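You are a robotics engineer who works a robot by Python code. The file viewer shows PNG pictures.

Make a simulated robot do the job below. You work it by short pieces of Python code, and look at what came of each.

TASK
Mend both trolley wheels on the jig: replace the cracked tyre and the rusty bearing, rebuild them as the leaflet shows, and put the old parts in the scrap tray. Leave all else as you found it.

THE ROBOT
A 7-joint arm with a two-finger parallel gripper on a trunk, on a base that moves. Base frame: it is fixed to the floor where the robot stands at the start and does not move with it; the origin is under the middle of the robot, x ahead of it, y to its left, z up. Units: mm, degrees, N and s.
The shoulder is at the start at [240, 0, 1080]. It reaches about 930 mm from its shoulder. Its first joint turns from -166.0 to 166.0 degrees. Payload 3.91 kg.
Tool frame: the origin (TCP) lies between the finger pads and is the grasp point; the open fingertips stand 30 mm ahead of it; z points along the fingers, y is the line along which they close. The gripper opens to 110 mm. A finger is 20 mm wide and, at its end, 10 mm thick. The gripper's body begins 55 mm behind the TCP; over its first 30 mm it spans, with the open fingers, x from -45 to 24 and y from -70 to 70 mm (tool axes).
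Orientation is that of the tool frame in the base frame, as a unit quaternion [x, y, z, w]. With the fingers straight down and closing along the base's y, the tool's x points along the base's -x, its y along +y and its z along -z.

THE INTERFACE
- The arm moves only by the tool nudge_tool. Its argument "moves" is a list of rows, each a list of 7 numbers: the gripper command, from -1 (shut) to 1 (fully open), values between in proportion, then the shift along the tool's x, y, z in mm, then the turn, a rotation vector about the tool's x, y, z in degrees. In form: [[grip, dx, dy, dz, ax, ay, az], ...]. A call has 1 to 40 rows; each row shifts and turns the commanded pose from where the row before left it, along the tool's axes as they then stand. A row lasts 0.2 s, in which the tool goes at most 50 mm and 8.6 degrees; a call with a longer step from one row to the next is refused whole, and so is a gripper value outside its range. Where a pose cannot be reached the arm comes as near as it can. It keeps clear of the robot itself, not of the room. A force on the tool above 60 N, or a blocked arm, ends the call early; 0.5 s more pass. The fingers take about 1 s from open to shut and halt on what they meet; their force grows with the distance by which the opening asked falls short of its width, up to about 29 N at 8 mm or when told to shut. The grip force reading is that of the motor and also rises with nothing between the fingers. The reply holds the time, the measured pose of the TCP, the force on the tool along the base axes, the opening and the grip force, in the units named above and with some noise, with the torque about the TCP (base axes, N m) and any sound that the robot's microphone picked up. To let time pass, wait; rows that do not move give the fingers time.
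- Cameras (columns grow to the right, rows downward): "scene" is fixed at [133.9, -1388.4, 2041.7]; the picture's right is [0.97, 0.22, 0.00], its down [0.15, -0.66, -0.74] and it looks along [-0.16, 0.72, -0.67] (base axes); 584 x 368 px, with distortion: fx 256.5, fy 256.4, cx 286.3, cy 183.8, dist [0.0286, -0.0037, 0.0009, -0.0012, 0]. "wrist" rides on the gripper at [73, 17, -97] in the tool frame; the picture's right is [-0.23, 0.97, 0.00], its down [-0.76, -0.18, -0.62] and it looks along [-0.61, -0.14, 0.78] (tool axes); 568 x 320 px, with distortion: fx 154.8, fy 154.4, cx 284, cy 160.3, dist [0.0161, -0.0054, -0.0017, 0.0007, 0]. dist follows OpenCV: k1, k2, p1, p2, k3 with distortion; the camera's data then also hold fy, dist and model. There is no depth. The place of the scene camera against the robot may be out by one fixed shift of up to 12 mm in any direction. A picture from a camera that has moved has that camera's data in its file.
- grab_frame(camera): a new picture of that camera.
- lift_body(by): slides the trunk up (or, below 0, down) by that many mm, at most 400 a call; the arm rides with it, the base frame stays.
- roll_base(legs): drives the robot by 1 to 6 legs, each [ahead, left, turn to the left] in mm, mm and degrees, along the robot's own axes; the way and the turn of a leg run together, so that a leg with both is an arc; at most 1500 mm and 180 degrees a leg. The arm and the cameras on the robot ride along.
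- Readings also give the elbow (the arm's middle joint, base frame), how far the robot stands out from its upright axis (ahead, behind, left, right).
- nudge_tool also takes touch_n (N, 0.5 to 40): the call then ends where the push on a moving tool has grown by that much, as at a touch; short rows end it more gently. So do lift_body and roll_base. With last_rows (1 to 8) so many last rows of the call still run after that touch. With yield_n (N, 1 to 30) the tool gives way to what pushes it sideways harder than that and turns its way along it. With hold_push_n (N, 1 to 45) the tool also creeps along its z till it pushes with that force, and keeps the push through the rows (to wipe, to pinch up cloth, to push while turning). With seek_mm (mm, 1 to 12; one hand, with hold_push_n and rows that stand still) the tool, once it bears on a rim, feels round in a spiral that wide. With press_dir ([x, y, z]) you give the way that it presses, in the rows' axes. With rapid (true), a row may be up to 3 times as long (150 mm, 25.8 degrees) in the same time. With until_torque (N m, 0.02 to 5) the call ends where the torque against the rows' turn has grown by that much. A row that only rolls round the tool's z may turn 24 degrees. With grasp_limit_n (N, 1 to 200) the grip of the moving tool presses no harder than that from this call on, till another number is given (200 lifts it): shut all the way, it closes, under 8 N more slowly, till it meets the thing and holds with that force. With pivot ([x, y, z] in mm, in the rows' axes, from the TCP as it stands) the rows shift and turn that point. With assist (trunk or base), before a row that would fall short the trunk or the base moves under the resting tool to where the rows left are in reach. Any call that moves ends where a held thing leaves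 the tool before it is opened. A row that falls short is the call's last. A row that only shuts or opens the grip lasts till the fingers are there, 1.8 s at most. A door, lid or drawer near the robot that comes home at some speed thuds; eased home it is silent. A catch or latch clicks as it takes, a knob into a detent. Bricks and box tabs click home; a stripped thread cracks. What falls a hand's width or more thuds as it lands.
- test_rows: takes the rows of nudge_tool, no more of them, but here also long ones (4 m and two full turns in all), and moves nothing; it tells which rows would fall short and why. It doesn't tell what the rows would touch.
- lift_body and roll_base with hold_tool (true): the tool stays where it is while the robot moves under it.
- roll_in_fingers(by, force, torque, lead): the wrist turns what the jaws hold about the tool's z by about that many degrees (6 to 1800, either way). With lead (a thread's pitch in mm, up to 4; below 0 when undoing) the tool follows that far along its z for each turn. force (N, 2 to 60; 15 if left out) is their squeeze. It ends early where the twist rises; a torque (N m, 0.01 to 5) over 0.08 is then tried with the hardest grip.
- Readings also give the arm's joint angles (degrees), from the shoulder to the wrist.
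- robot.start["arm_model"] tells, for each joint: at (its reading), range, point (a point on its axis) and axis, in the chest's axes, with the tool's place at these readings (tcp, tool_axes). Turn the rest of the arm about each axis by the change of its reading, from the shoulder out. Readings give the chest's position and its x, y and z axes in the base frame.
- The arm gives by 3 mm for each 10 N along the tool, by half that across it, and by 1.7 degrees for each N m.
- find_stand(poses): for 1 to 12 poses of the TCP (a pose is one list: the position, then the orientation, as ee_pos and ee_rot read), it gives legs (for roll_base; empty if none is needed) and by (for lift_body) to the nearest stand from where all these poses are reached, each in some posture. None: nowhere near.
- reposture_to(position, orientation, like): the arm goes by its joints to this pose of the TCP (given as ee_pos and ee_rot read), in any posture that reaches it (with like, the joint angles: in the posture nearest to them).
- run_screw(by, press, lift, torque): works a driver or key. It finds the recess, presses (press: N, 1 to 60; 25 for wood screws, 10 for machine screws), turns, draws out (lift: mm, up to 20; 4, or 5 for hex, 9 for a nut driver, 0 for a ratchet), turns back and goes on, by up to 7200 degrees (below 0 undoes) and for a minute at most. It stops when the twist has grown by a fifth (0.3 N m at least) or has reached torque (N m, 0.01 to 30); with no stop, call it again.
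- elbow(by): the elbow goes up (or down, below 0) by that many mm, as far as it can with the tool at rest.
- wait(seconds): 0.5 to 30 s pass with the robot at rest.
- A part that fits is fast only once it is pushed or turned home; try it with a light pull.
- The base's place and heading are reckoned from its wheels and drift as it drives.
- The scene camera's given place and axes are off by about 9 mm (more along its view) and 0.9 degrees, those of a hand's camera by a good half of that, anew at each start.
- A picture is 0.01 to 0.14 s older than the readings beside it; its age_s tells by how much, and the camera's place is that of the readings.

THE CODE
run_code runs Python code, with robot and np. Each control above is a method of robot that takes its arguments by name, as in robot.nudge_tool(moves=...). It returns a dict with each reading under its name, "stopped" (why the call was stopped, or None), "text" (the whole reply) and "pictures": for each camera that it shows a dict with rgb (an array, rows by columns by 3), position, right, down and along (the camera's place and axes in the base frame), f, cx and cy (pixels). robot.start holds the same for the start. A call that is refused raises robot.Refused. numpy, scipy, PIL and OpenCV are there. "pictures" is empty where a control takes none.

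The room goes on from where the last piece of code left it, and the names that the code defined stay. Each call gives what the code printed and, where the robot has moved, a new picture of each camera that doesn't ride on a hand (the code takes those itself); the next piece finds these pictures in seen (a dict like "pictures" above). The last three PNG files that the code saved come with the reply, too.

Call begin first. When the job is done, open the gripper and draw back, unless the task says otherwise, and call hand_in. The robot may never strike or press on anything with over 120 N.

Request:
begin()

```text
The code runs in /workdir/runs/start0.
t: 0.0
ee_pos: [470.7, 200.6, 1037.2]
ee_rot: [0.001, 1.0, 0.0, 0.0]
contact_force: [0.4, 0.1, -0.6]
ft_torque: [0.0, 0.01, -0.01]
finger_gap: 109.9
grip_force: 0.1
joint angles: [-107.5, 95.0, 61.6, 134.0, 65.9, 106.3, 148.7]
elbow: [162.7, 352.2, 1127.1]
trunk travel left (down, up): [-595.0, 88.0]
robot x, y, heading: [-1.1, 0.2, 0.0]
stands out: [521.0, 340.0, 422.0, 340.0]
chest position: [140.3, 0.1, 1080.2]
chest axes: [[1.0, 0.0, 0.0], [0.0, 1.0, 0.0], [0.0, 0.0, 1.0]]
at 0 s; pictures: scene
```

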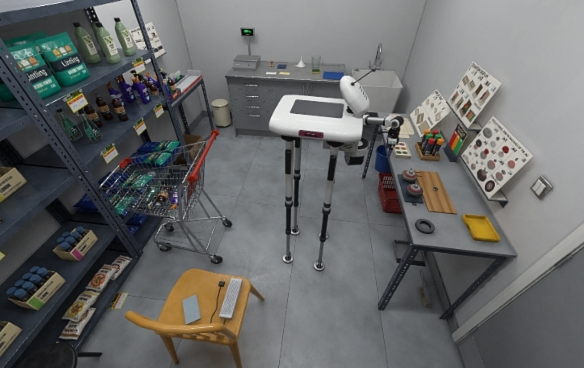

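```python
from PIL import Image
import cv2, json
print({k:v for k,v in robot.start.items() if k not in ('pictures',)})
s=robot.start['pictures']['scene']
print({k:v for k,v in s.items() if k!='rgb'})
def save(rgb,name,scale=1,crop=None):
    im=Image.fromarray(np.asarray(rgb).astype(np.uint8))
    if crop: im=im.crop(crop)
    im=im.resize((int(im.width*scale),int(im.height*scale)),Image.BICUBIC)
    im.save(name)
save(s['rgb'],'a.png',6,(360,50,560,280))
r=robot.grab_frame(camera='wrist')
print(r.keys())
w=r['pictures']['wrist']
print({k:v for k,v in w.items() if k!='rgb'})
save(w['rgb'],'b.png',2)
```

```text
{'stopped': None, 'text': 't: 0.0\nee_pos: [470.7, 200.6, 1037.2]\nee_rot: [0.001, 1.0, 0.0, 0.0]\ncontact_force: [0.4, 0.1, -0.6]\nft_torque: [0.0, 0.01, -0.01]\nfinger_gap: 109.9\ngrip_force: 0.1\njoint angles: [-107.5, 95.0, 61.6, 134.0, 65.9, 106.3, 148.7]\nelbow: [162.7, 352.2, 1127.1]\ntrunk travel left (down, up): [-595.0, 88.0]\nrobot x, y, heading: [-1.1, 0.2, 0.0]\nstands out: [521.0, 340.0, 422.0, 340.0]\nchest position: [140.3, 0.1, 1080.2]\nchest axes: [[1.0, 0.0, 0.0], [0.0, 1.0, 0.0], [0.0, 0.0, 1.0]]', 't': 0.0, 'ee_pos': [470.7, 200.6, 1037.2], 'ee_rot': [0.001, 1.0, 0.0, 0.0], 'contact_force': [0.4, 0.1, -0.6], 'ft_torque': [0.0, 0.01, -0.01], 'finger_gap': 109.9, 'grip_force': 0.1, 'joint angles': [-107.5, 95.0, 61.6, 134.0, 65.9, 106.3, 148.7], 'elbow': [162.7, 352.2, 1127.1], 'trunk travel left (down, up)': [-595.0, 88.0], 'robot x, y, heading': [-1.1, 0.2, 0.0], 'stands out': [521.0, 340.0, 422.0, 340.0], 'chest position': [140.3, 0.1, 1080.2], 'chest axes': [[1.0, 0.0, 0.0], [0.0, 1.0, 0.0], [0.0, 0.0, 1.0]], 'arm_model': {'at': [-107.51, 94.96, 61.62, 134.03, 65.95, 106.29, 148.74], 'range': [[-164.0, 164.0], [-66.0, 124.0], [-147.0, 147.0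], [2.0, 147.0], [-164.0, 164.0], [-115.0, 115.0], [-172.0, 172.0]], 'point': [[100.0, 0.0, 100.0], [100.0, 0.0, 0.0], [67.6, 102.6, 9.3], [22.1, 350.0, 47.8], [129.9, 322.2, 93.9], [330.8, 200.3, 162.6], [330.8, 200.3, 92.6]], 'axis': [[0.0, 0.0, -1.0], [0.9537, 0.3009, 0.0], [-0.2998, 0.9501, 0.0864], [0.4305, 0.2155, -0.8765], [0.8205, -0.4981, 0.2805], [0.5189, 0.8548, 0.0001], [0.0001, 0.0, -1.0]], 'slides': [False, False, False, False, False, False, False], 'tcp': [330.8, 200.3, -42.4], 'tool_axes': [[-1.0, -0.0001, -0.0001], [-0.0001, 1.0, 0.0], [0.0001, 0.0, -1.0]]}}
{'position': array([  133.9, -1388.4,  2041.7]), 'right': array([0.9748, 0.2229, 0.    ]), 'down': array([ 0.1499, -0.6558, -0.7399]), 'along': array([-0.1649,  0.7213, -0.6727]), 'f': 256.5, 'cx': 286.3, 'cy': 183.8, 'fy': 256.4, 'dist': array([ 0.0286, -0.0037,  0.0009, -0.0012,  0.    ]), 'model': 'radial', 'age_s': 0.034}
dict_keys(['stopped', 'text', 'taken', 'pictures'])
{'position': array([ 397.9,  217.7, 1134.5]), 'right': array([ 2.272e-01,  9.739e-01, -3.000e-04]), 'down': array([ 0.762 , -0.1776,  0.6228]), 'along': array([ 0.6065, -0.1417, -0.7824]), 'f': 154.8, 'cx': 284.0, 'cy': 160.3, 'fy': 154.4, 'dist': array([ 0.0161, -0.0054, -0.0017,  0.0007,  0.    ]), 'model': 'radial', 'age_s': 0.044}
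at 0 s; pictures: a.png, b.png
```

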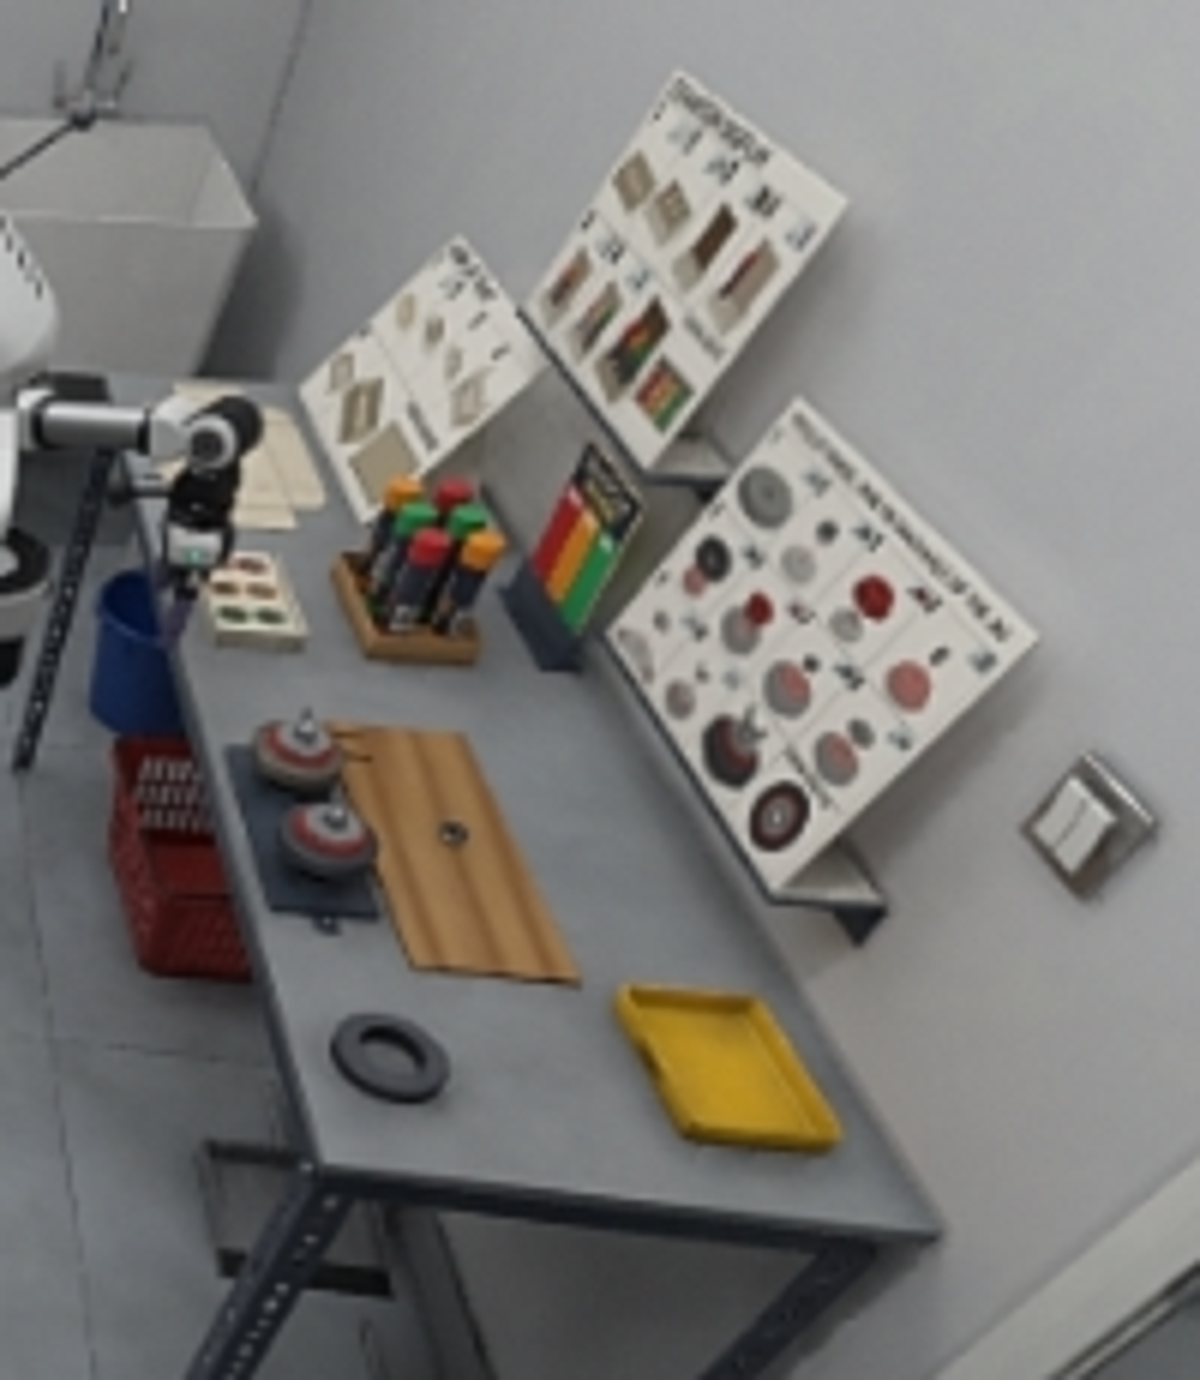

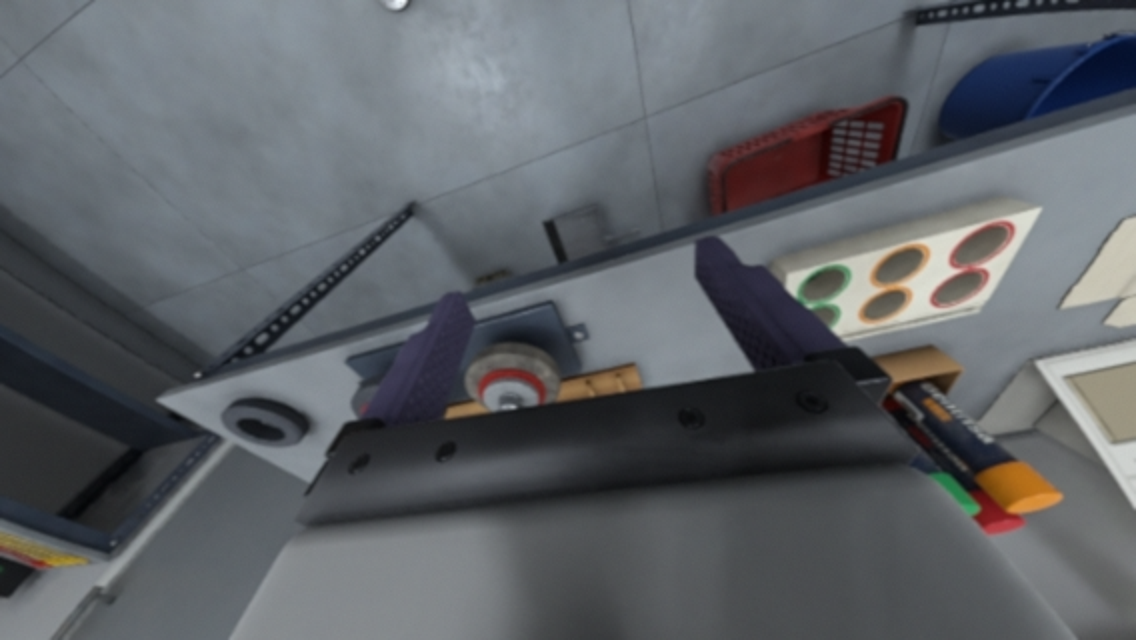

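```python
from scipy.spatial.transform import Rotation as Rot
np.set_printoptions(precision=2,suppress=True,linewidth=160)
def K(c): return np.array([[c['f'],0,c['cx']],[0,c.get('fy',c['f']),c['cy']],[0,0,1.]])
def CR(c): return np.array([c['right'],c['down'],c['along']]).T
def ray(c,u,v):
    p=cv2.undistortPoints(np.array([[[u,v]]],float),K(c),np.array(c['dist'],float))[0,0]
    d=CR(c)@np.array([p[0],p[1],1.]); return np.array(c['position'],float),d/np.linalg.norm(d)
def onz(c,u,v,z):
    o,d=ray(c,u,v); return o+d*(z-o[2])/d[2]
def proj(c,P):
    P=np.atleast_2d(np.array(P,float)); q=(P-np.array(c['position']))@CR(c)
    uv,_=cv2.projectPoints(q.reshape(-1,1,3),np.zeros(3),np.zeros(3),K(c),np.array(c['dist'],float))
    return uv.reshape(-1,2)
def tri(rays):
    A=np.zeros((3,3));b=np.zeros(3)
    for o,d in rays:
        M=np.eye(3)-np.outer(d,d);A+=M;b+=M@o
    p=np.linalg.solve(A,b)
    return p,[float(np.linalg.norm(np.cross(p-o,d))) for o,d in rays]
S0=s;W0=w
def sc(u,v): return (360+u/6-.5,50+v/6-.5)
print('tyre',tri([ray(S0,*sc(390,1050)),ray(W0,132,211)]))
print('corner',tri([ray(S0,*sc(320,1165)),ray(W0,79,200)]))
print('wheel',tri([ray(S0,*sc(300,745)),ray(W0,256,196)]))
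print('jigcorner',tri([ray(S0,*sc(228,745)),ray(W0,276,151)]))
```

```text
tyre (array([ 690.09, -302.19,  875.39]), [5.502732718752751, 5.50273271875286])
corner (array([ 622.11, -435.86,  857.48]), [0.5563234918595995, 0.5563234918597564])
wheel (array([647.21,  97.57, 921.05]), [0.8829485581295172, 0.8829485581294354])
jigcorner (array([588.27, 157.05, 859.42]), [5.228677391565685, 5.228677391565902])
at 0 s; pictures: none, as the robot has not moved
```

```python
for n,(u,v),z in [('wheelA',(300,745),915),('wheelB',(325,830),915),('tyre',(390,1050),880),('bearing',(453,832),875),('board1',(330,722),865),('board2',(465,733),865),('board3',(580,982),865),('board4',(412,965),865),('tray1',(618,988),880),('tray2',(755,992),880),('tray3',(840,1138),880),('tray4',(690,1135),880),('bench c1',(320,1165),858),('bench c2',(942,1232),858),('bench far',(105,385),858),('cans',(480,655),860),('shelf',(770,897),1000)]:
    print(n,onz(S0,*sc(u,v),z))
for z in (950,1000,1050,1100):
    print(z,onz(S0,*sc(780,893),z),onz(S0,*sc(607,632),z))
for z in (1200,1250,1300,1350):
    print(z,onz(S0,*sc(1040,635),z),onz(S0,*sc(800,398),z))
```

```text
wheelA [650.88 106.6  915.  ]
wheelB [659.34 -35.73 915.  ]
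tyre [ 693.83 -302.7   880.  ]
bearing [813.08  40.16 875.  ]
board1 [713.86 226.2  865.  ]
board2 [865.78 239.59 865.  ]
board3 [ 898.41 -153.89  865.  ]
board4 [ 740.7  -167.56  865.  ]
tray1 [ 922.5  -169.65  880.  ]
tray2 [1049.39 -145.02  880.  ]
tray3 [1064.54 -317.06  880.  ]
tray4 [ 937.16 -344.25  880.  ]
bench c1 [ 621.3  -436.54  858.  ]
bench c2 [1129.51 -385.14  858.  ]
bench far [ 480.02 1070.81  858.  ]
cans [917.78 416.85 860.  ]
shelf [1006.9 -142.  1000. ]
950 [1060.    -73.95  950.  ] [1012.29  360.95  950.  ]
1000 [1017.58 -134.15 1000.  ] [ 972.06  280.83 1000.  ]
1050 [ 975.16 -194.36 1050.  ] [ 931.83  200.71 1050.  ]
1100 [ 932.75 -254.56 1100.  ] [ 891.6   120.59 1100.  ]
1200 [1183.85   39.18 1200.  ] [1134.13  490.69 1200.  ]
1250 [1121.48  -45.63 1250.  ] [1074.71  379.07 1250.  ]
1300 [1059.11 -130.43 1300.  ] [1015.29  267.44 1300.  ]
1350 [ 996.74 -215.23 1350.  ] [ 955.87  155.82 1350.  ]
at 0 s; pictures: none, as the robot has not moved
```

```python
st={'r':robot.start,'grip':1.0}
def upd(r):
    st['r']=r; return r
def P(): return np.array(st['r']['ee_pos'],float)
def RR(): return Rot.from_quat(st['r']['ee_rot'])
def brief(r=None):
    r=r or st['r']
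    R=Rot.from_quat(r['ee_rot']).as_matrix()
    print('t',r.get('t'),'pos',r['ee_pos'],'x',R[:,0].round(3).tolist(),'z',R[:,2].round(3).tolist(),'F',r['contact_force'],'T',r['ft_torque'],'gap',r['finger_gap'],'gf',r['grip_force'],'stop',r['stopped'])
    known=('t:','ee_pos','ee_rot','contact_force','ft_torque','finger_gap','grip_force','joint angles','elbow','trunk travel','robot x','stands out','chest ')
    ex=[l for l in r['text'].split('\n') if not l.startswith(known)]
    if ex: print('   ',' | '.join(ex))
def rows_between(p0,R0,p1,R1,g,step=35,ang=7):
    rv=(R0.inv()*R1).as_rotvec()
    n=int(max(1,np.ceil(np.linalg.norm(p1-p0)/step),np.ceil(np.degrees(np.linalg.norm(rv))/ang)))
    rows=[];Rc=R0
    for i in range(n):
        d=Rc.inv().apply((p1-p0)/n)
        rows.append([float(g),*map(float,d),*map(float,np.degrees(rv/n))])
        Rc=Rc*Rot.from_rotvec(rv/n)
    return rows
def goto(p=None,R=None,g=None,step=35,ang=7,test=True,quiet=False,**kw):
    if g is None: g=st['grip']
    st['grip']=g
    p=P() if p is None else np.array(p,float); R=RR() if R is None else R
    rows=rows_between(P(),RR(),p,R,g,step,ang)
    for i in range(0,len(rows),40):
        if test:
            t=robot.test_rows(moves=rows[i:i+40])
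            st['test']=t
        r=upd(robot.nudge_tool(moves=rows[i:i+40],**kw))
        if r['stopped']: break
    if not quiet: brief()
    return r
def Rdown(yaw=0,pitch=0):
    # yaw: heading of the tool's x in the base frame; pitch>0 swings the fingers toward that heading
    R=Rot.from_matrix(np.array([[1,0,0],[0,-1,0],[0,0,-1.]]))
    return Rot.from_euler('z',yaw,degrees=True)*R*Rot.from_euler('y',pitch,degrees=True)
pics={}
def look(name,scale=2,crop=None,cam='wrist',fn=None):
    c=robot.grab_frame(camera=cam)['pictures'][cam]; pics[name]=c
    save(c['rgb'],(fn or name)+'.png',scale,crop); return c
print(Rdown(0,60).as_matrix())
t=robot.test_rows(moves=rows_between(P(),RR(),np.array([600,60,1100.]),Rdown(95),1))
print(t)
```

```text
[[ 0.5   0.    0.87]
 [ 0.   -1.    0.  ]
 [ 0.87  0.   -0.5 ]]
{'stopped': None, 'text': 'would fall short: row 7, 8, 9, 10, 11, 12, 13 (row 7: joint 6, 7 at its end (1 is at the shoulder); short by 5.0 mm and 3.0 degrees; another posture of the arm reaches the last pose; with assist the robot looks for a place from which the rows are in reach)', 'would fall short': 'row 7, 8, 9, 10, 11, 12, 13 (row 7: joint 6, 7 at its end (1 is at the shoulder); short by 5.0 mm and 3.0 degrees; another posture of the arm reaches the last pose; with assist the robot looks for a place from which the rows are in reach)', 'pictures': {}}
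at 0 s; pictures: scene
```

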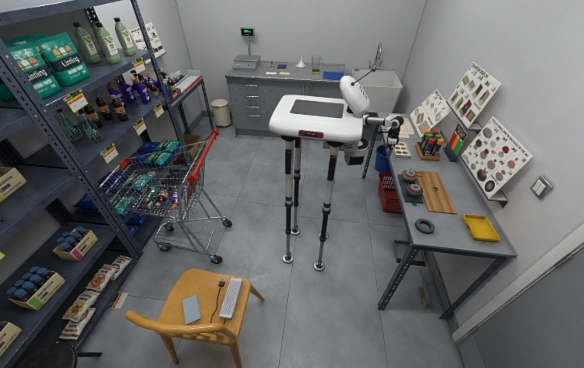

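```python
def goto(p=None,R=None,g=None,step=35,ang=7,test=True,quiet=False,**kw):
    if g is None: g=st['grip']
    st['grip']=g
    p=P() if p is None else np.array(p,float); R=RR() if R is None else R
    rows=rows_between(P(),RR(),p,R,g,step,ang)
    for i in range(0,len(rows),40):
        if test:
            t=robot.test_rows(moves=rows[i:i+40])
            ws=t.get('would fall short')
            if ws and str(ws).startswith('row'):
                raise RuntimeError('short: '+t['text'])
        r=upd(robot.nudge_tool(moves=rows[i:i+40],**kw))
        if r['stopped']: break
    if not quiet: brief()
    return r
print(robot.test_rows(moves=rows_between(P(),RR(),np.array([690,60,1090.]),Rdown(185),1)))
goto([690,60,1090],Rdown(185))
print(st['r']['text'])
look('w1',2);
```

```text
{'stopped': None, 'text': 'every row is in reach', 'every row is in reach': '', 'pictures': {}}
t 2.1 pos [688.8, 61.3, 1091.2] x [-0.996, -0.09, 0.004] z [-0.004, 0.004, -1.0] F [1.0, 0.1, 0.1] T [0.02, -0.03, -0.02] gap 109.9 gf 0.1 stop None
    joints allow a turn about the tool's z of: [40.0, -310.0]
t: 2.1
ee_pos: [688.8, 61.3, 1091.2]
ee_rot: [-0.045, 0.999, 0.002, -0.002]
contact_force: [1.0, 0.1, 0.1]
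ft_torque: [0.02, -0.03, -0.02]
finger_gap: 109.9
grip_force: 0.1
joint angles: [-64.2, 112.0, 74.5, 103.0, 64.6, 99.4, 131.0]
elbow: [416.5, 281.2, 1225.4]
joints allow a turn about the tool's z of: [40.0, -310.0]
trunk travel left (down, up): [-595.0, 88.0]
robot x, y, heading: [-1.1, 0.2, 0.0]
stands out: [742.0, 340.0, 357.0, 340.0]
chest position: [140.8, 0.1, 1080.2]
chest axes: [[1.0, 0.0, 0.0001], [0.0, 1.0, -0.0001], [-0.0001, 0.0001, 1.0]]
at 2 s; pictures: scene, w1.png
```

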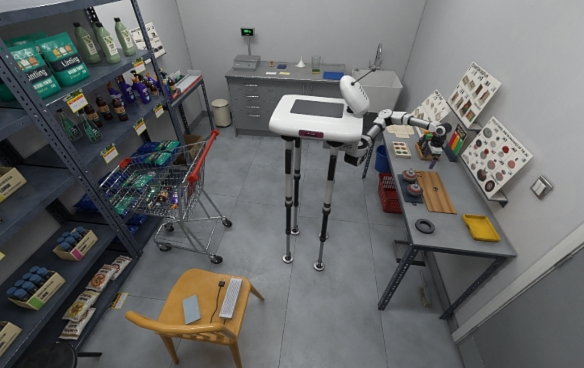

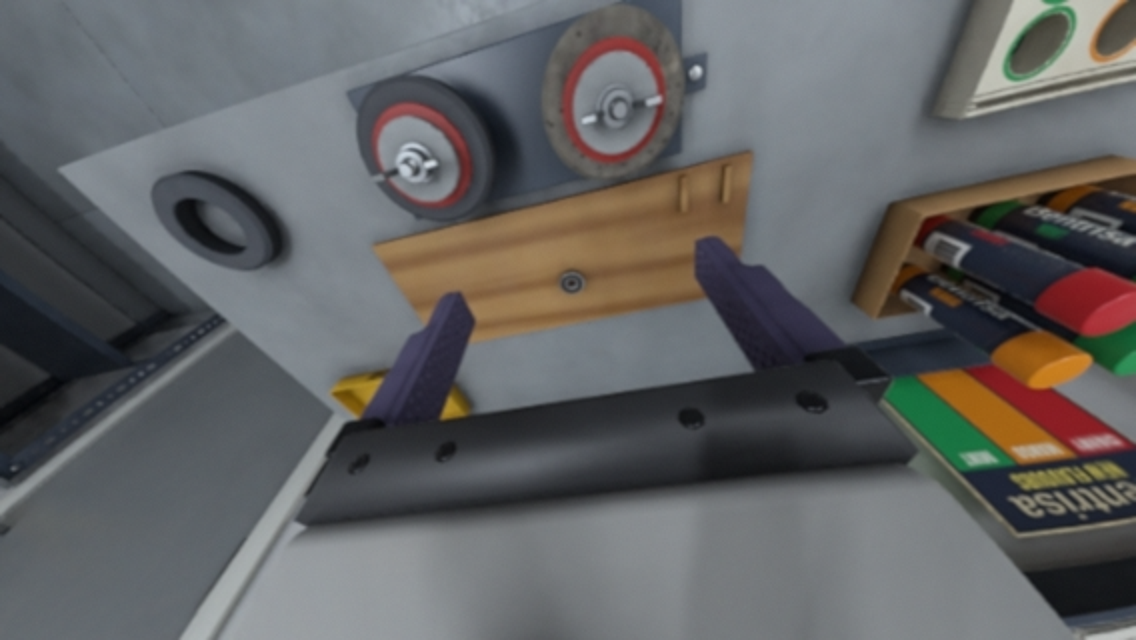

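```python
goto([690,60,1150],Rdown(275))
goto([690,60,1150],Rdown(5))
look('w2',2)
goto([800,60,1150],Rdown(5,80))
print(st['r']['text'])
look('l1',2.5);
```

```text
t 5.1 pos [690.2, 57.6, 1148.8] x [0.085, -0.996, -0.001] z [0.004, 0.002, -1.0] F [0.3, -0.1, 0.6] T [0.04, 0.01, 0.03] gap 109.9 gf 0.1 stop None
    joints allow a turn about the tool's z of: [130.0, -220.0]
t 8.2 pos [691.9, 62.6, 1150.2] x [0.996, 0.092, -0.0] z [0.0, -0.006, -1.0] F [-0.5, 0.3, -0.1] T [0.0, 0.04, -0.01] gap 109.9 gf 0.1 stop None
    joints allow a turn about the tool's z of: [220.0, -130.0]
t 11.1 pos [799.4, 58.0, 1149.8] x [0.174, 0.013, 0.985] z [0.981, 0.087, -0.175] F [-0.1, -0.1, -0.4] T [0.01, -0.01, -0.02] gap 109.9 gf 0.1 stop None
    joints allow a turn about the tool's z of: [50.0, -140.0]
t: 11.1
ee_pos: [799.4, 58.0, 1149.8]
ee_rot: [0.766, 0.033, 0.642, -0.029]
contact_force: [-0.1, -0.1, -0.4]
ft_torque: [0.01, -0.01, -0.02]
finger_gap: 109.9
grip_force: 0.1
joint angles: [-71.8, 97.0, 75.2, 128.7, 150.8, 65.6, -77.4]
elbow: [382.7, 329.7, 1133.0]
joints allow a turn about the tool's z of: [50.0, -140.0]
trunk travel left (down, up): [-595.0, 88.0]
robot x, y, heading: [-1.1, 0.2, 0.0]
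stands out: [836.0, 340.0, 394.0, 340.0]
chest position: [139.7, 0.8, 1079.0]
chest axes: [[1.0, 0.0, 0.0001], [0.0, 1.0, 0.0], [-0.0001, 0.0, 1.0]]
at 11 s; pictures: scene, w2.png, l1.png
```

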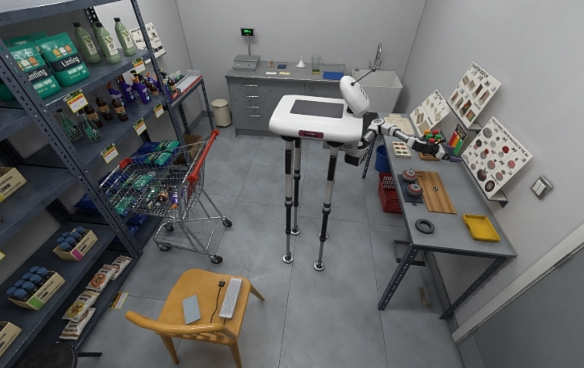

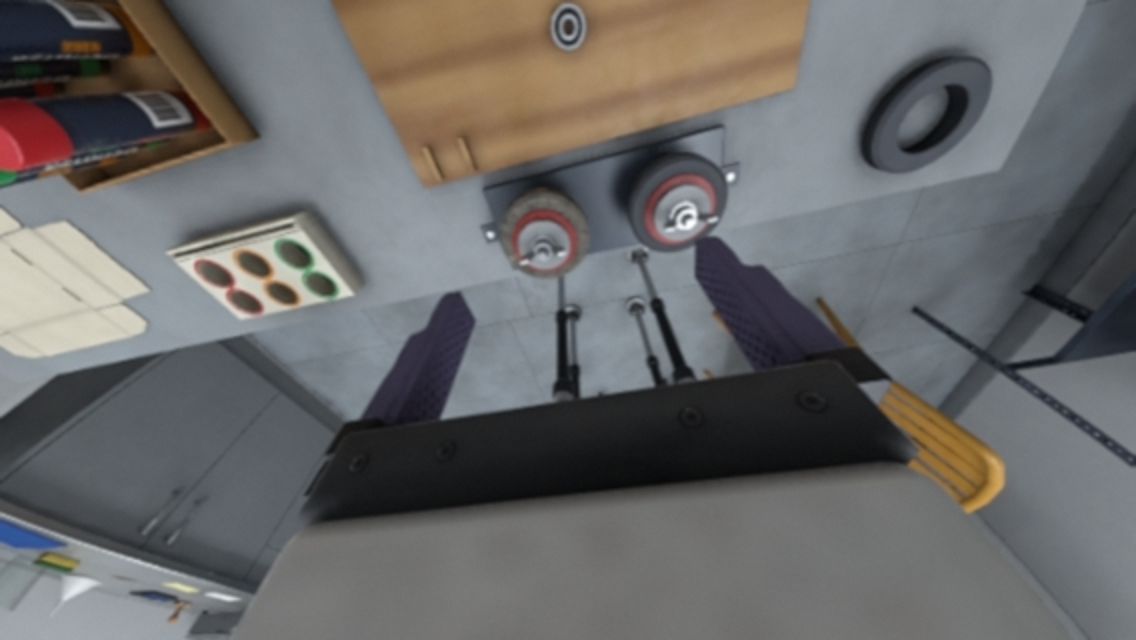

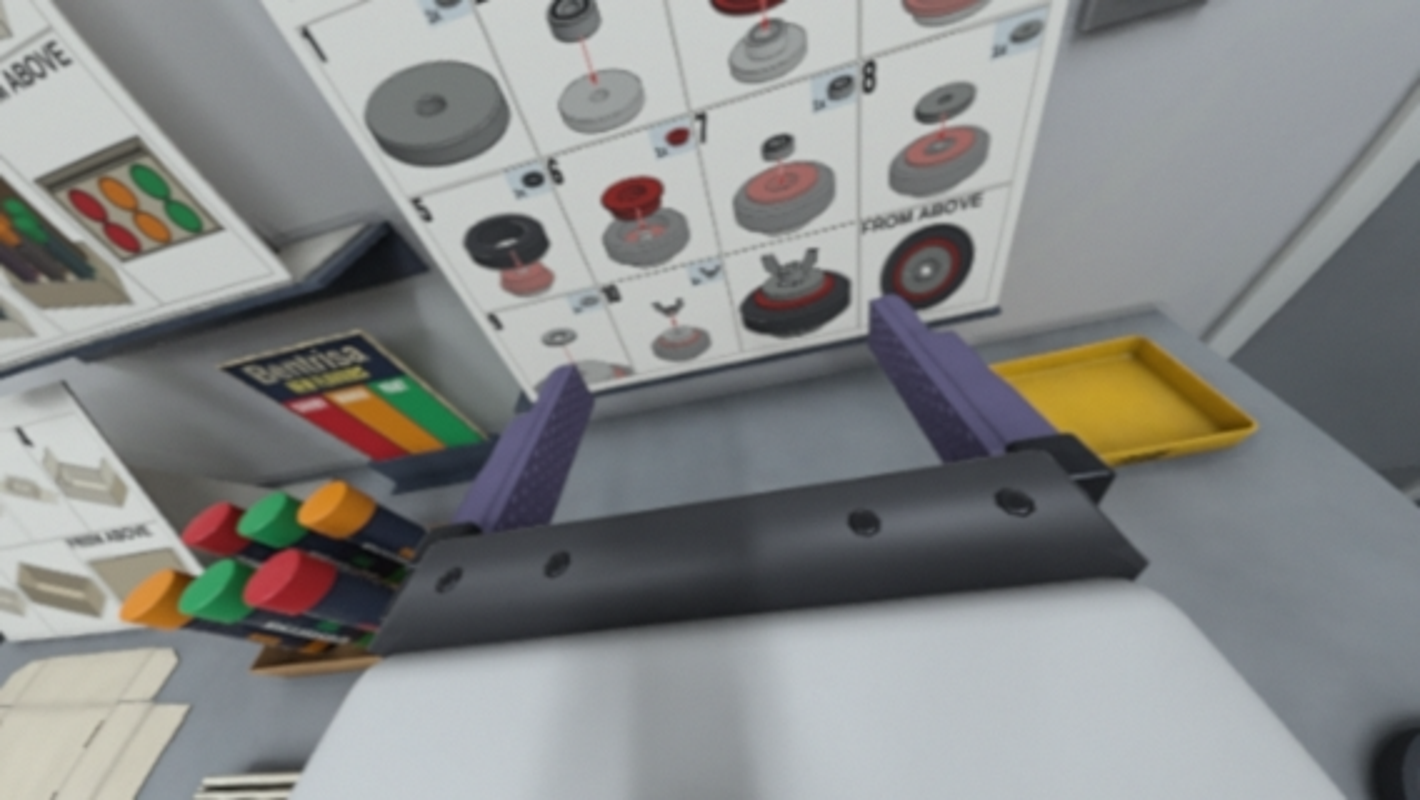

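```python
def px(u,v,s,crop=(0,0)): return ((u+.5)/s-.5+crop[0],(v+.5)/s-.5+crop[1])
c=pics['l1']
for n,a,b in [('br',(780,893),(998,310)),('above',(778,815),(925,268)),('1',(765,495),(432,108)),('5',(712,555),(506,238)),('8',(860,735),(945,100)),('2',(797,565),(600,100))]:
    print(n,tri([ray(S0,*sc(*a)),ray(c,*px(*b,2.5))]))
goto([820,60,1240],Rdown(5,85))
look('l2',2.5);
```

```text
br (array([1006.19, -141.95,  998.75]), [9.592614681633409, 9.592614681633478])
above (array([1007.77,  -79.48, 1044.54]), [4.33478247793637, 4.334782477936614])
1 (array([1016.84,  236.39, 1211.94]), [2.740499175116972, 2.7404991751172103])
5 (array([1005.29,  237.61, 1133.18]), [1.3728046291022244, 1.3728046291023681])
8 (array([1026.6 ,  -79.23, 1147.18]), [1.7455819483872377, 1.7455819483872501])
2 (array([1021.97,  131.17, 1193.51]), [0.4028418219278632, 0.4028418219277791])
t 12.2 pos [820.2, 59.3, 1237.3] x [0.089, 0.007, 0.996] z [0.992, 0.085, -0.089] F [0.6, -0.9, 0.1] T [-0.02, 0.01, -0.03] gap 109.9 gf 0.0 stop None
    joints allow a turn about the tool's z of: [40.0, -140.0]
at 12 s; pictures: scene, l2.png
```

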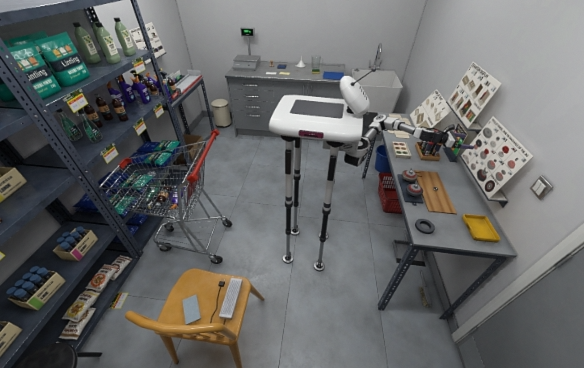

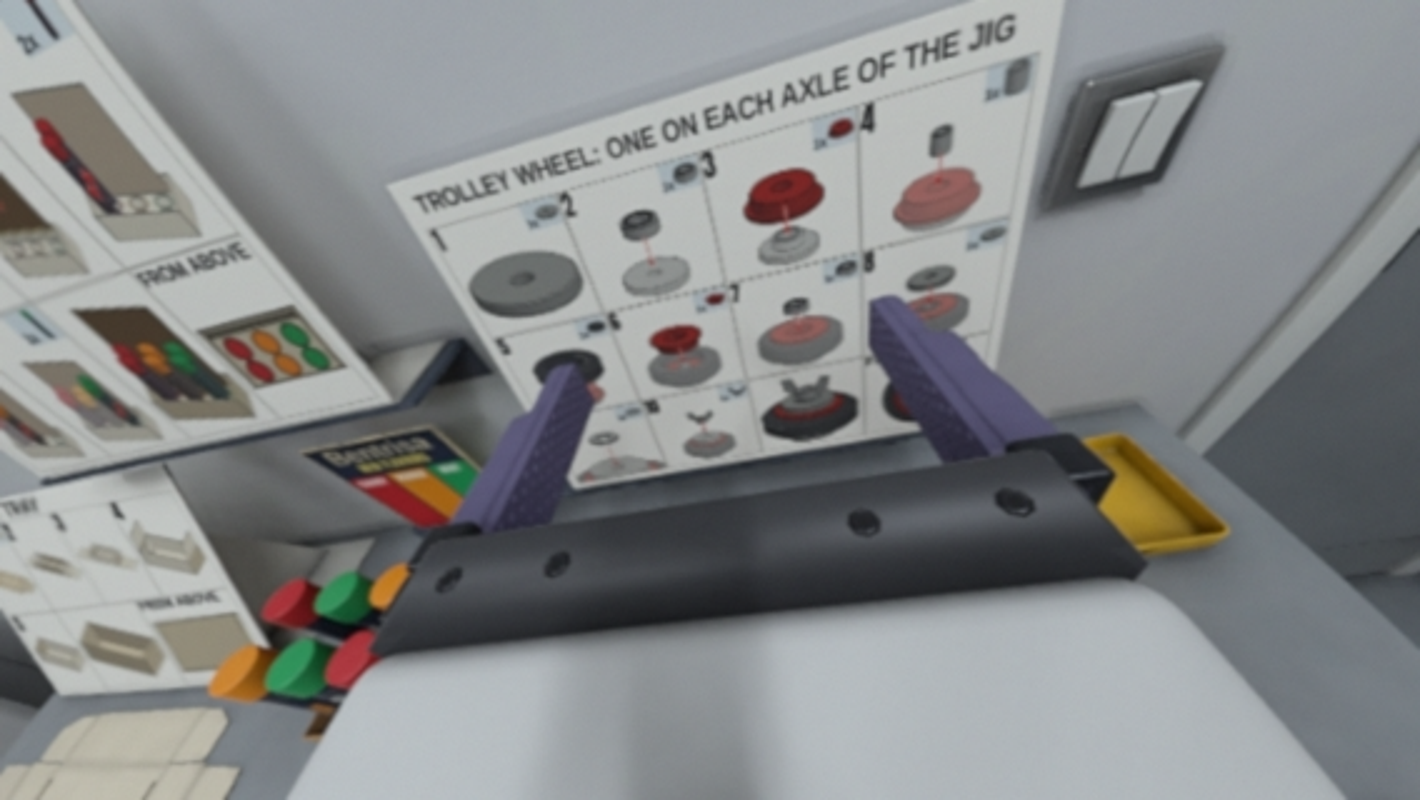

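```python
c1=pics['l1'];c2=pics['l2']
pts=[]
for n,a,b in [('1',(430,104),(523,278)),('2',(598,96),(656,272)),('7',(778,143),(796,303)),('8',(944,100),(930,276)),('9',(558,337),(603,437)),('10',(668,307),(699,417))]:
    p,e=tri([ray(c1,*px(*a,2.5)),ray(c2,*px(*b,2.5))]);pts.append(p);print(n,p,e)
pts=np.array(pts);m=pts.mean(0);n=np.linalg.svd(pts-m)[2][2];print(m,n)
def rect(c,o,ex,ey,w,h,s):
    # o: top left, ex, ey unit vectors, w,h mm, s px/mm
    U,V=np.meshgrid((np.arange(int(w*s))+.5)/s,(np.arange(int(h*s))+.5)/s)
    Pw=np.array(o)+U[...,None]*np.array(ex)+V[...,None]*np.array(ey)
    q=(Pw-np.array(c['position']))@CR(c)
    x=q[...,0]/q[...,2];y=q[...,1]/q[...,2];k1,k2,p1,p2,k3=c['dist'];r2=x*x+y*y
    f=1+k1*r2+k2*r2*r2
    xd=x*f+2*p1*x*y+p2*(r2+2*x*x);yd=y*f+p1*(r2+2*y*y)+2*p2*x*y
    mu=(xd*c['f']+c['cx']).astype(np.float32);mv=(yd*c.get('fy',c['f'])+c['cy']).astype(np.float32)
    mu[(q[...,2]<=0)|(r2>6)]=-10
    return cv2.remap(np.ascontiguousarray(c['rgb']).astype(np.uint8),mu,mv,cv2.INTER_CUBIC)
goto([905,150,1200],Rdown(5,85));look('l3',2.5)
goto([925,-30,1200],Rdown(5,85));look('l4',2.5);
```

```text
1 [1000.96  225.92 1217.1 ] [1.2375725971025728, 1.2375725971024045]
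2 [1010.25  126.17 1197.64] [1.7373050549822013, 1.7373050549821654]
7 [1012.85   22.94 1149.09] [0.854596325131259, 0.8545963251312373]
8 [1022.67  -78.81 1146.76] [0.754195846495724, 0.7541958464955413]
9 [ 978.29  227.01 1052.7 ] [1.306903382476074, 1.3069033824763525]
10 [ 984.88  123.95 1059.69] [0.6448124275698045, 0.6448124275697311]
[1001.65  107.86 1137.16] [ 0.98  0.1  -0.16]
t 13.5 pos [905.9, 150.2, 1203.1] x [0.079, 0.012, 0.997] z [0.993, 0.084, -0.079] F [-1.0, 1.3, 0.6] T [0.02, 0.0, 0.0] gap 109.9 gf 0.0 stop None
    joints allow a turn about the tool's z of: [60.0, -170.0]
t 15.1 pos [924.4, -26.9, 1196.8] x [0.09, 0.007, 0.996] z [0.992, 0.085, -0.09] F [0.4, 0.2, 0.4] T [0.03, 0.01, 0.0] gap 109.9 gf 0.0 stop None
    joints allow a turn about the tool's z of: [270.0, -110.0]
at 15 s; pictures: scene, l3.png, l4.png
```

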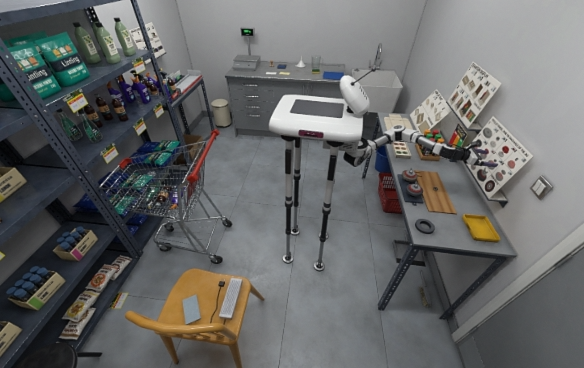

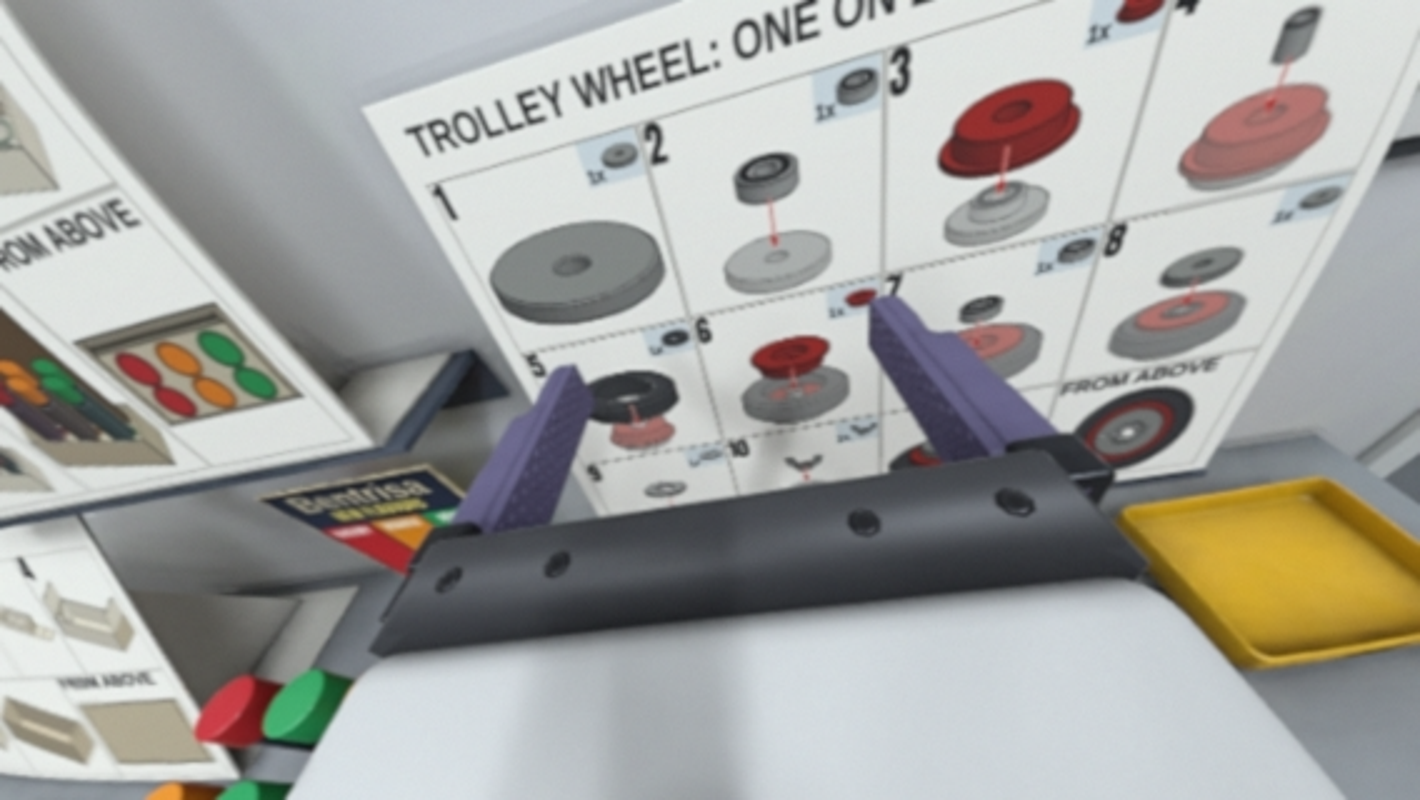

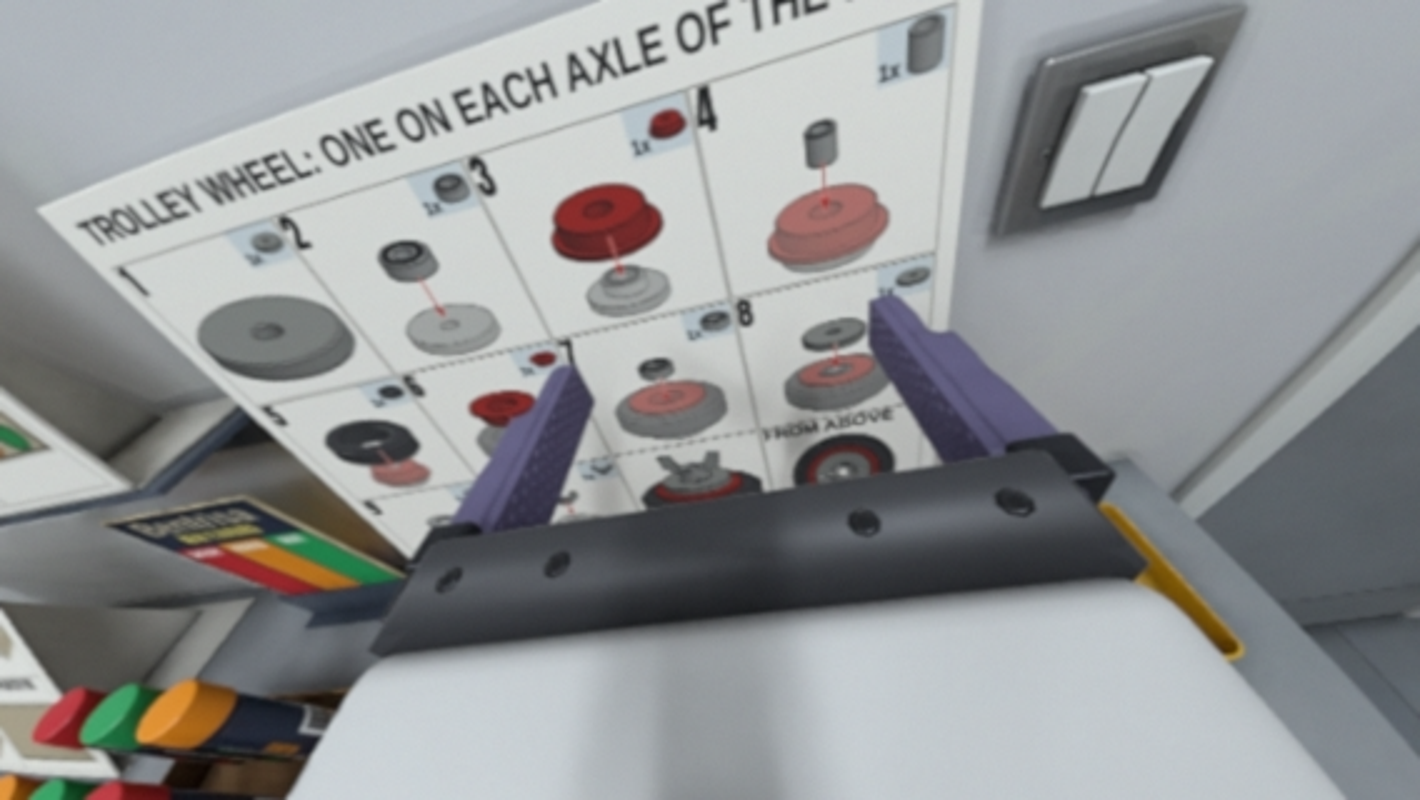

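```python
goto([905,-20,1090],Rdown(5,85));look('l5',2.5)
goto([895,160,1090],Rdown(5,85));look('l6',2.5)
nn=np.array([0.98,0.1,-0.16]);nn/=np.linalg.norm(nn)
ex=np.cross(nn,[0,0,1]);ex/=np.linalg.norm(ex);ey=np.cross(nn,ex)
if ey[2]>0: ey=-ey
o=m-ex*180-ey*150
A=rect(pics['l3'],o,ex,ey,220,125,3.5);B=rect(pics['l4'],o+ex*220,ex,ey,220,125,3.5)
C=rect(pics['l6'],o+ey*115,ex,ey,220,180,3.5);D=rect(pics['l5'],o+ex*220+ey*115,ex,ey,220,180,3.5)
Image.fromarray(np.vstack([np.hstack([A,B]),np.hstack([C,D])])).save('leaf.png')
```

```text
Traceback (most recent call last):
  File "code9", line 2, in <module>
    goto([905,-20,1090],Rdown(5,85));look('l5',2.5)
    ~~~~^^^^^^^^^^^^^^^^^^^^^^^^^^^^
  File "code5", line 12, in goto
    raise RuntimeError('short: '+t['text'])
RuntimeError: short: would fall short: row 4 (row 4: joint 2, 5 at its end (1 is at the shoulder); short by 4.0 mm and 0.0 degrees; another posture of the arm reaches the last pose; with assist the robot looks for a place from which the rows are in reach)
at 15 s; pictures: scene
```

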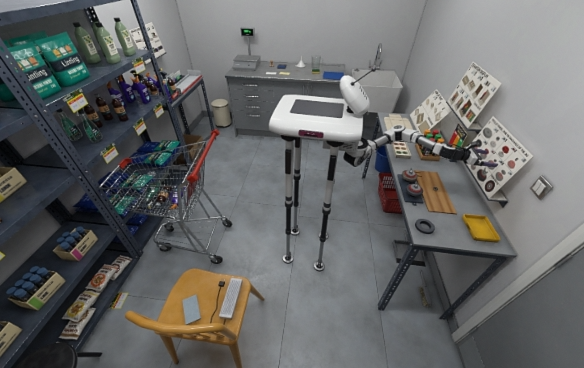

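```python
print(st['r']['joint angles'],st['r']['elbow'])
goto([915,-10,1115],Rdown(5,75));look('l5',2.5)
goto([905,160,1115],Rdown(5,75));look('l6',2.5)
nn=np.array([0.98,0.1,-0.16]);nn/=np.linalg.norm(nn)
ex=np.cross(nn,[0,0,1]);ex/=np.linalg.norm(ex);ey=np.cross(nn,ex)
if ey[2]>0: ey=-ey
o=m-ex*180-ey*150
A=rect(pics['l3'],o,ex,ey,220,125,3.5);B=rect(pics['l4'],o+ex*220,ex,ey,220,125,3.5)
C=rect(pics['l6'],o+ey*115,ex,ey,220,180,3.5);D=rect(pics['l5'],o+ex*220+ey*115,ex,ey,220,180,3.5)
Image.fromarray(np.vstack([np.hstack([A,B]),np.hstack([C,D])])).save('leaf.png')
```

```text
[-47.4, 99.4, 77.4, 103.3, 157.2, 64.6, -76.4] [506.0, 237.6, 1147.8]
t 16.2 pos [915.0, -11.4, 1115.8] x [0.256, 0.02, 0.966] z [0.963, 0.086, -0.257] F [-0.1, 1.2, 0.5] T [-0.01, 0.0, 0.0] gap 109.9 gf 0.0 stop None
    joints allow a turn about the tool's z of: [270.0, -120.0]
t 17.7 pos [903.9, 162.1, 1115.7] x [0.256, 0.019, 0.966] z [0.963, 0.083, -0.257] F [-0.6, 0.6, -0.1] T [0.02, 0.01, 0.01] gap 109.9 gf 0.1 stop None
    joints allow a turn about the tool's z of: [80.0, -170.0]
at 18 s; pictures: scene, l5.png, l6.png, leaf.png
```

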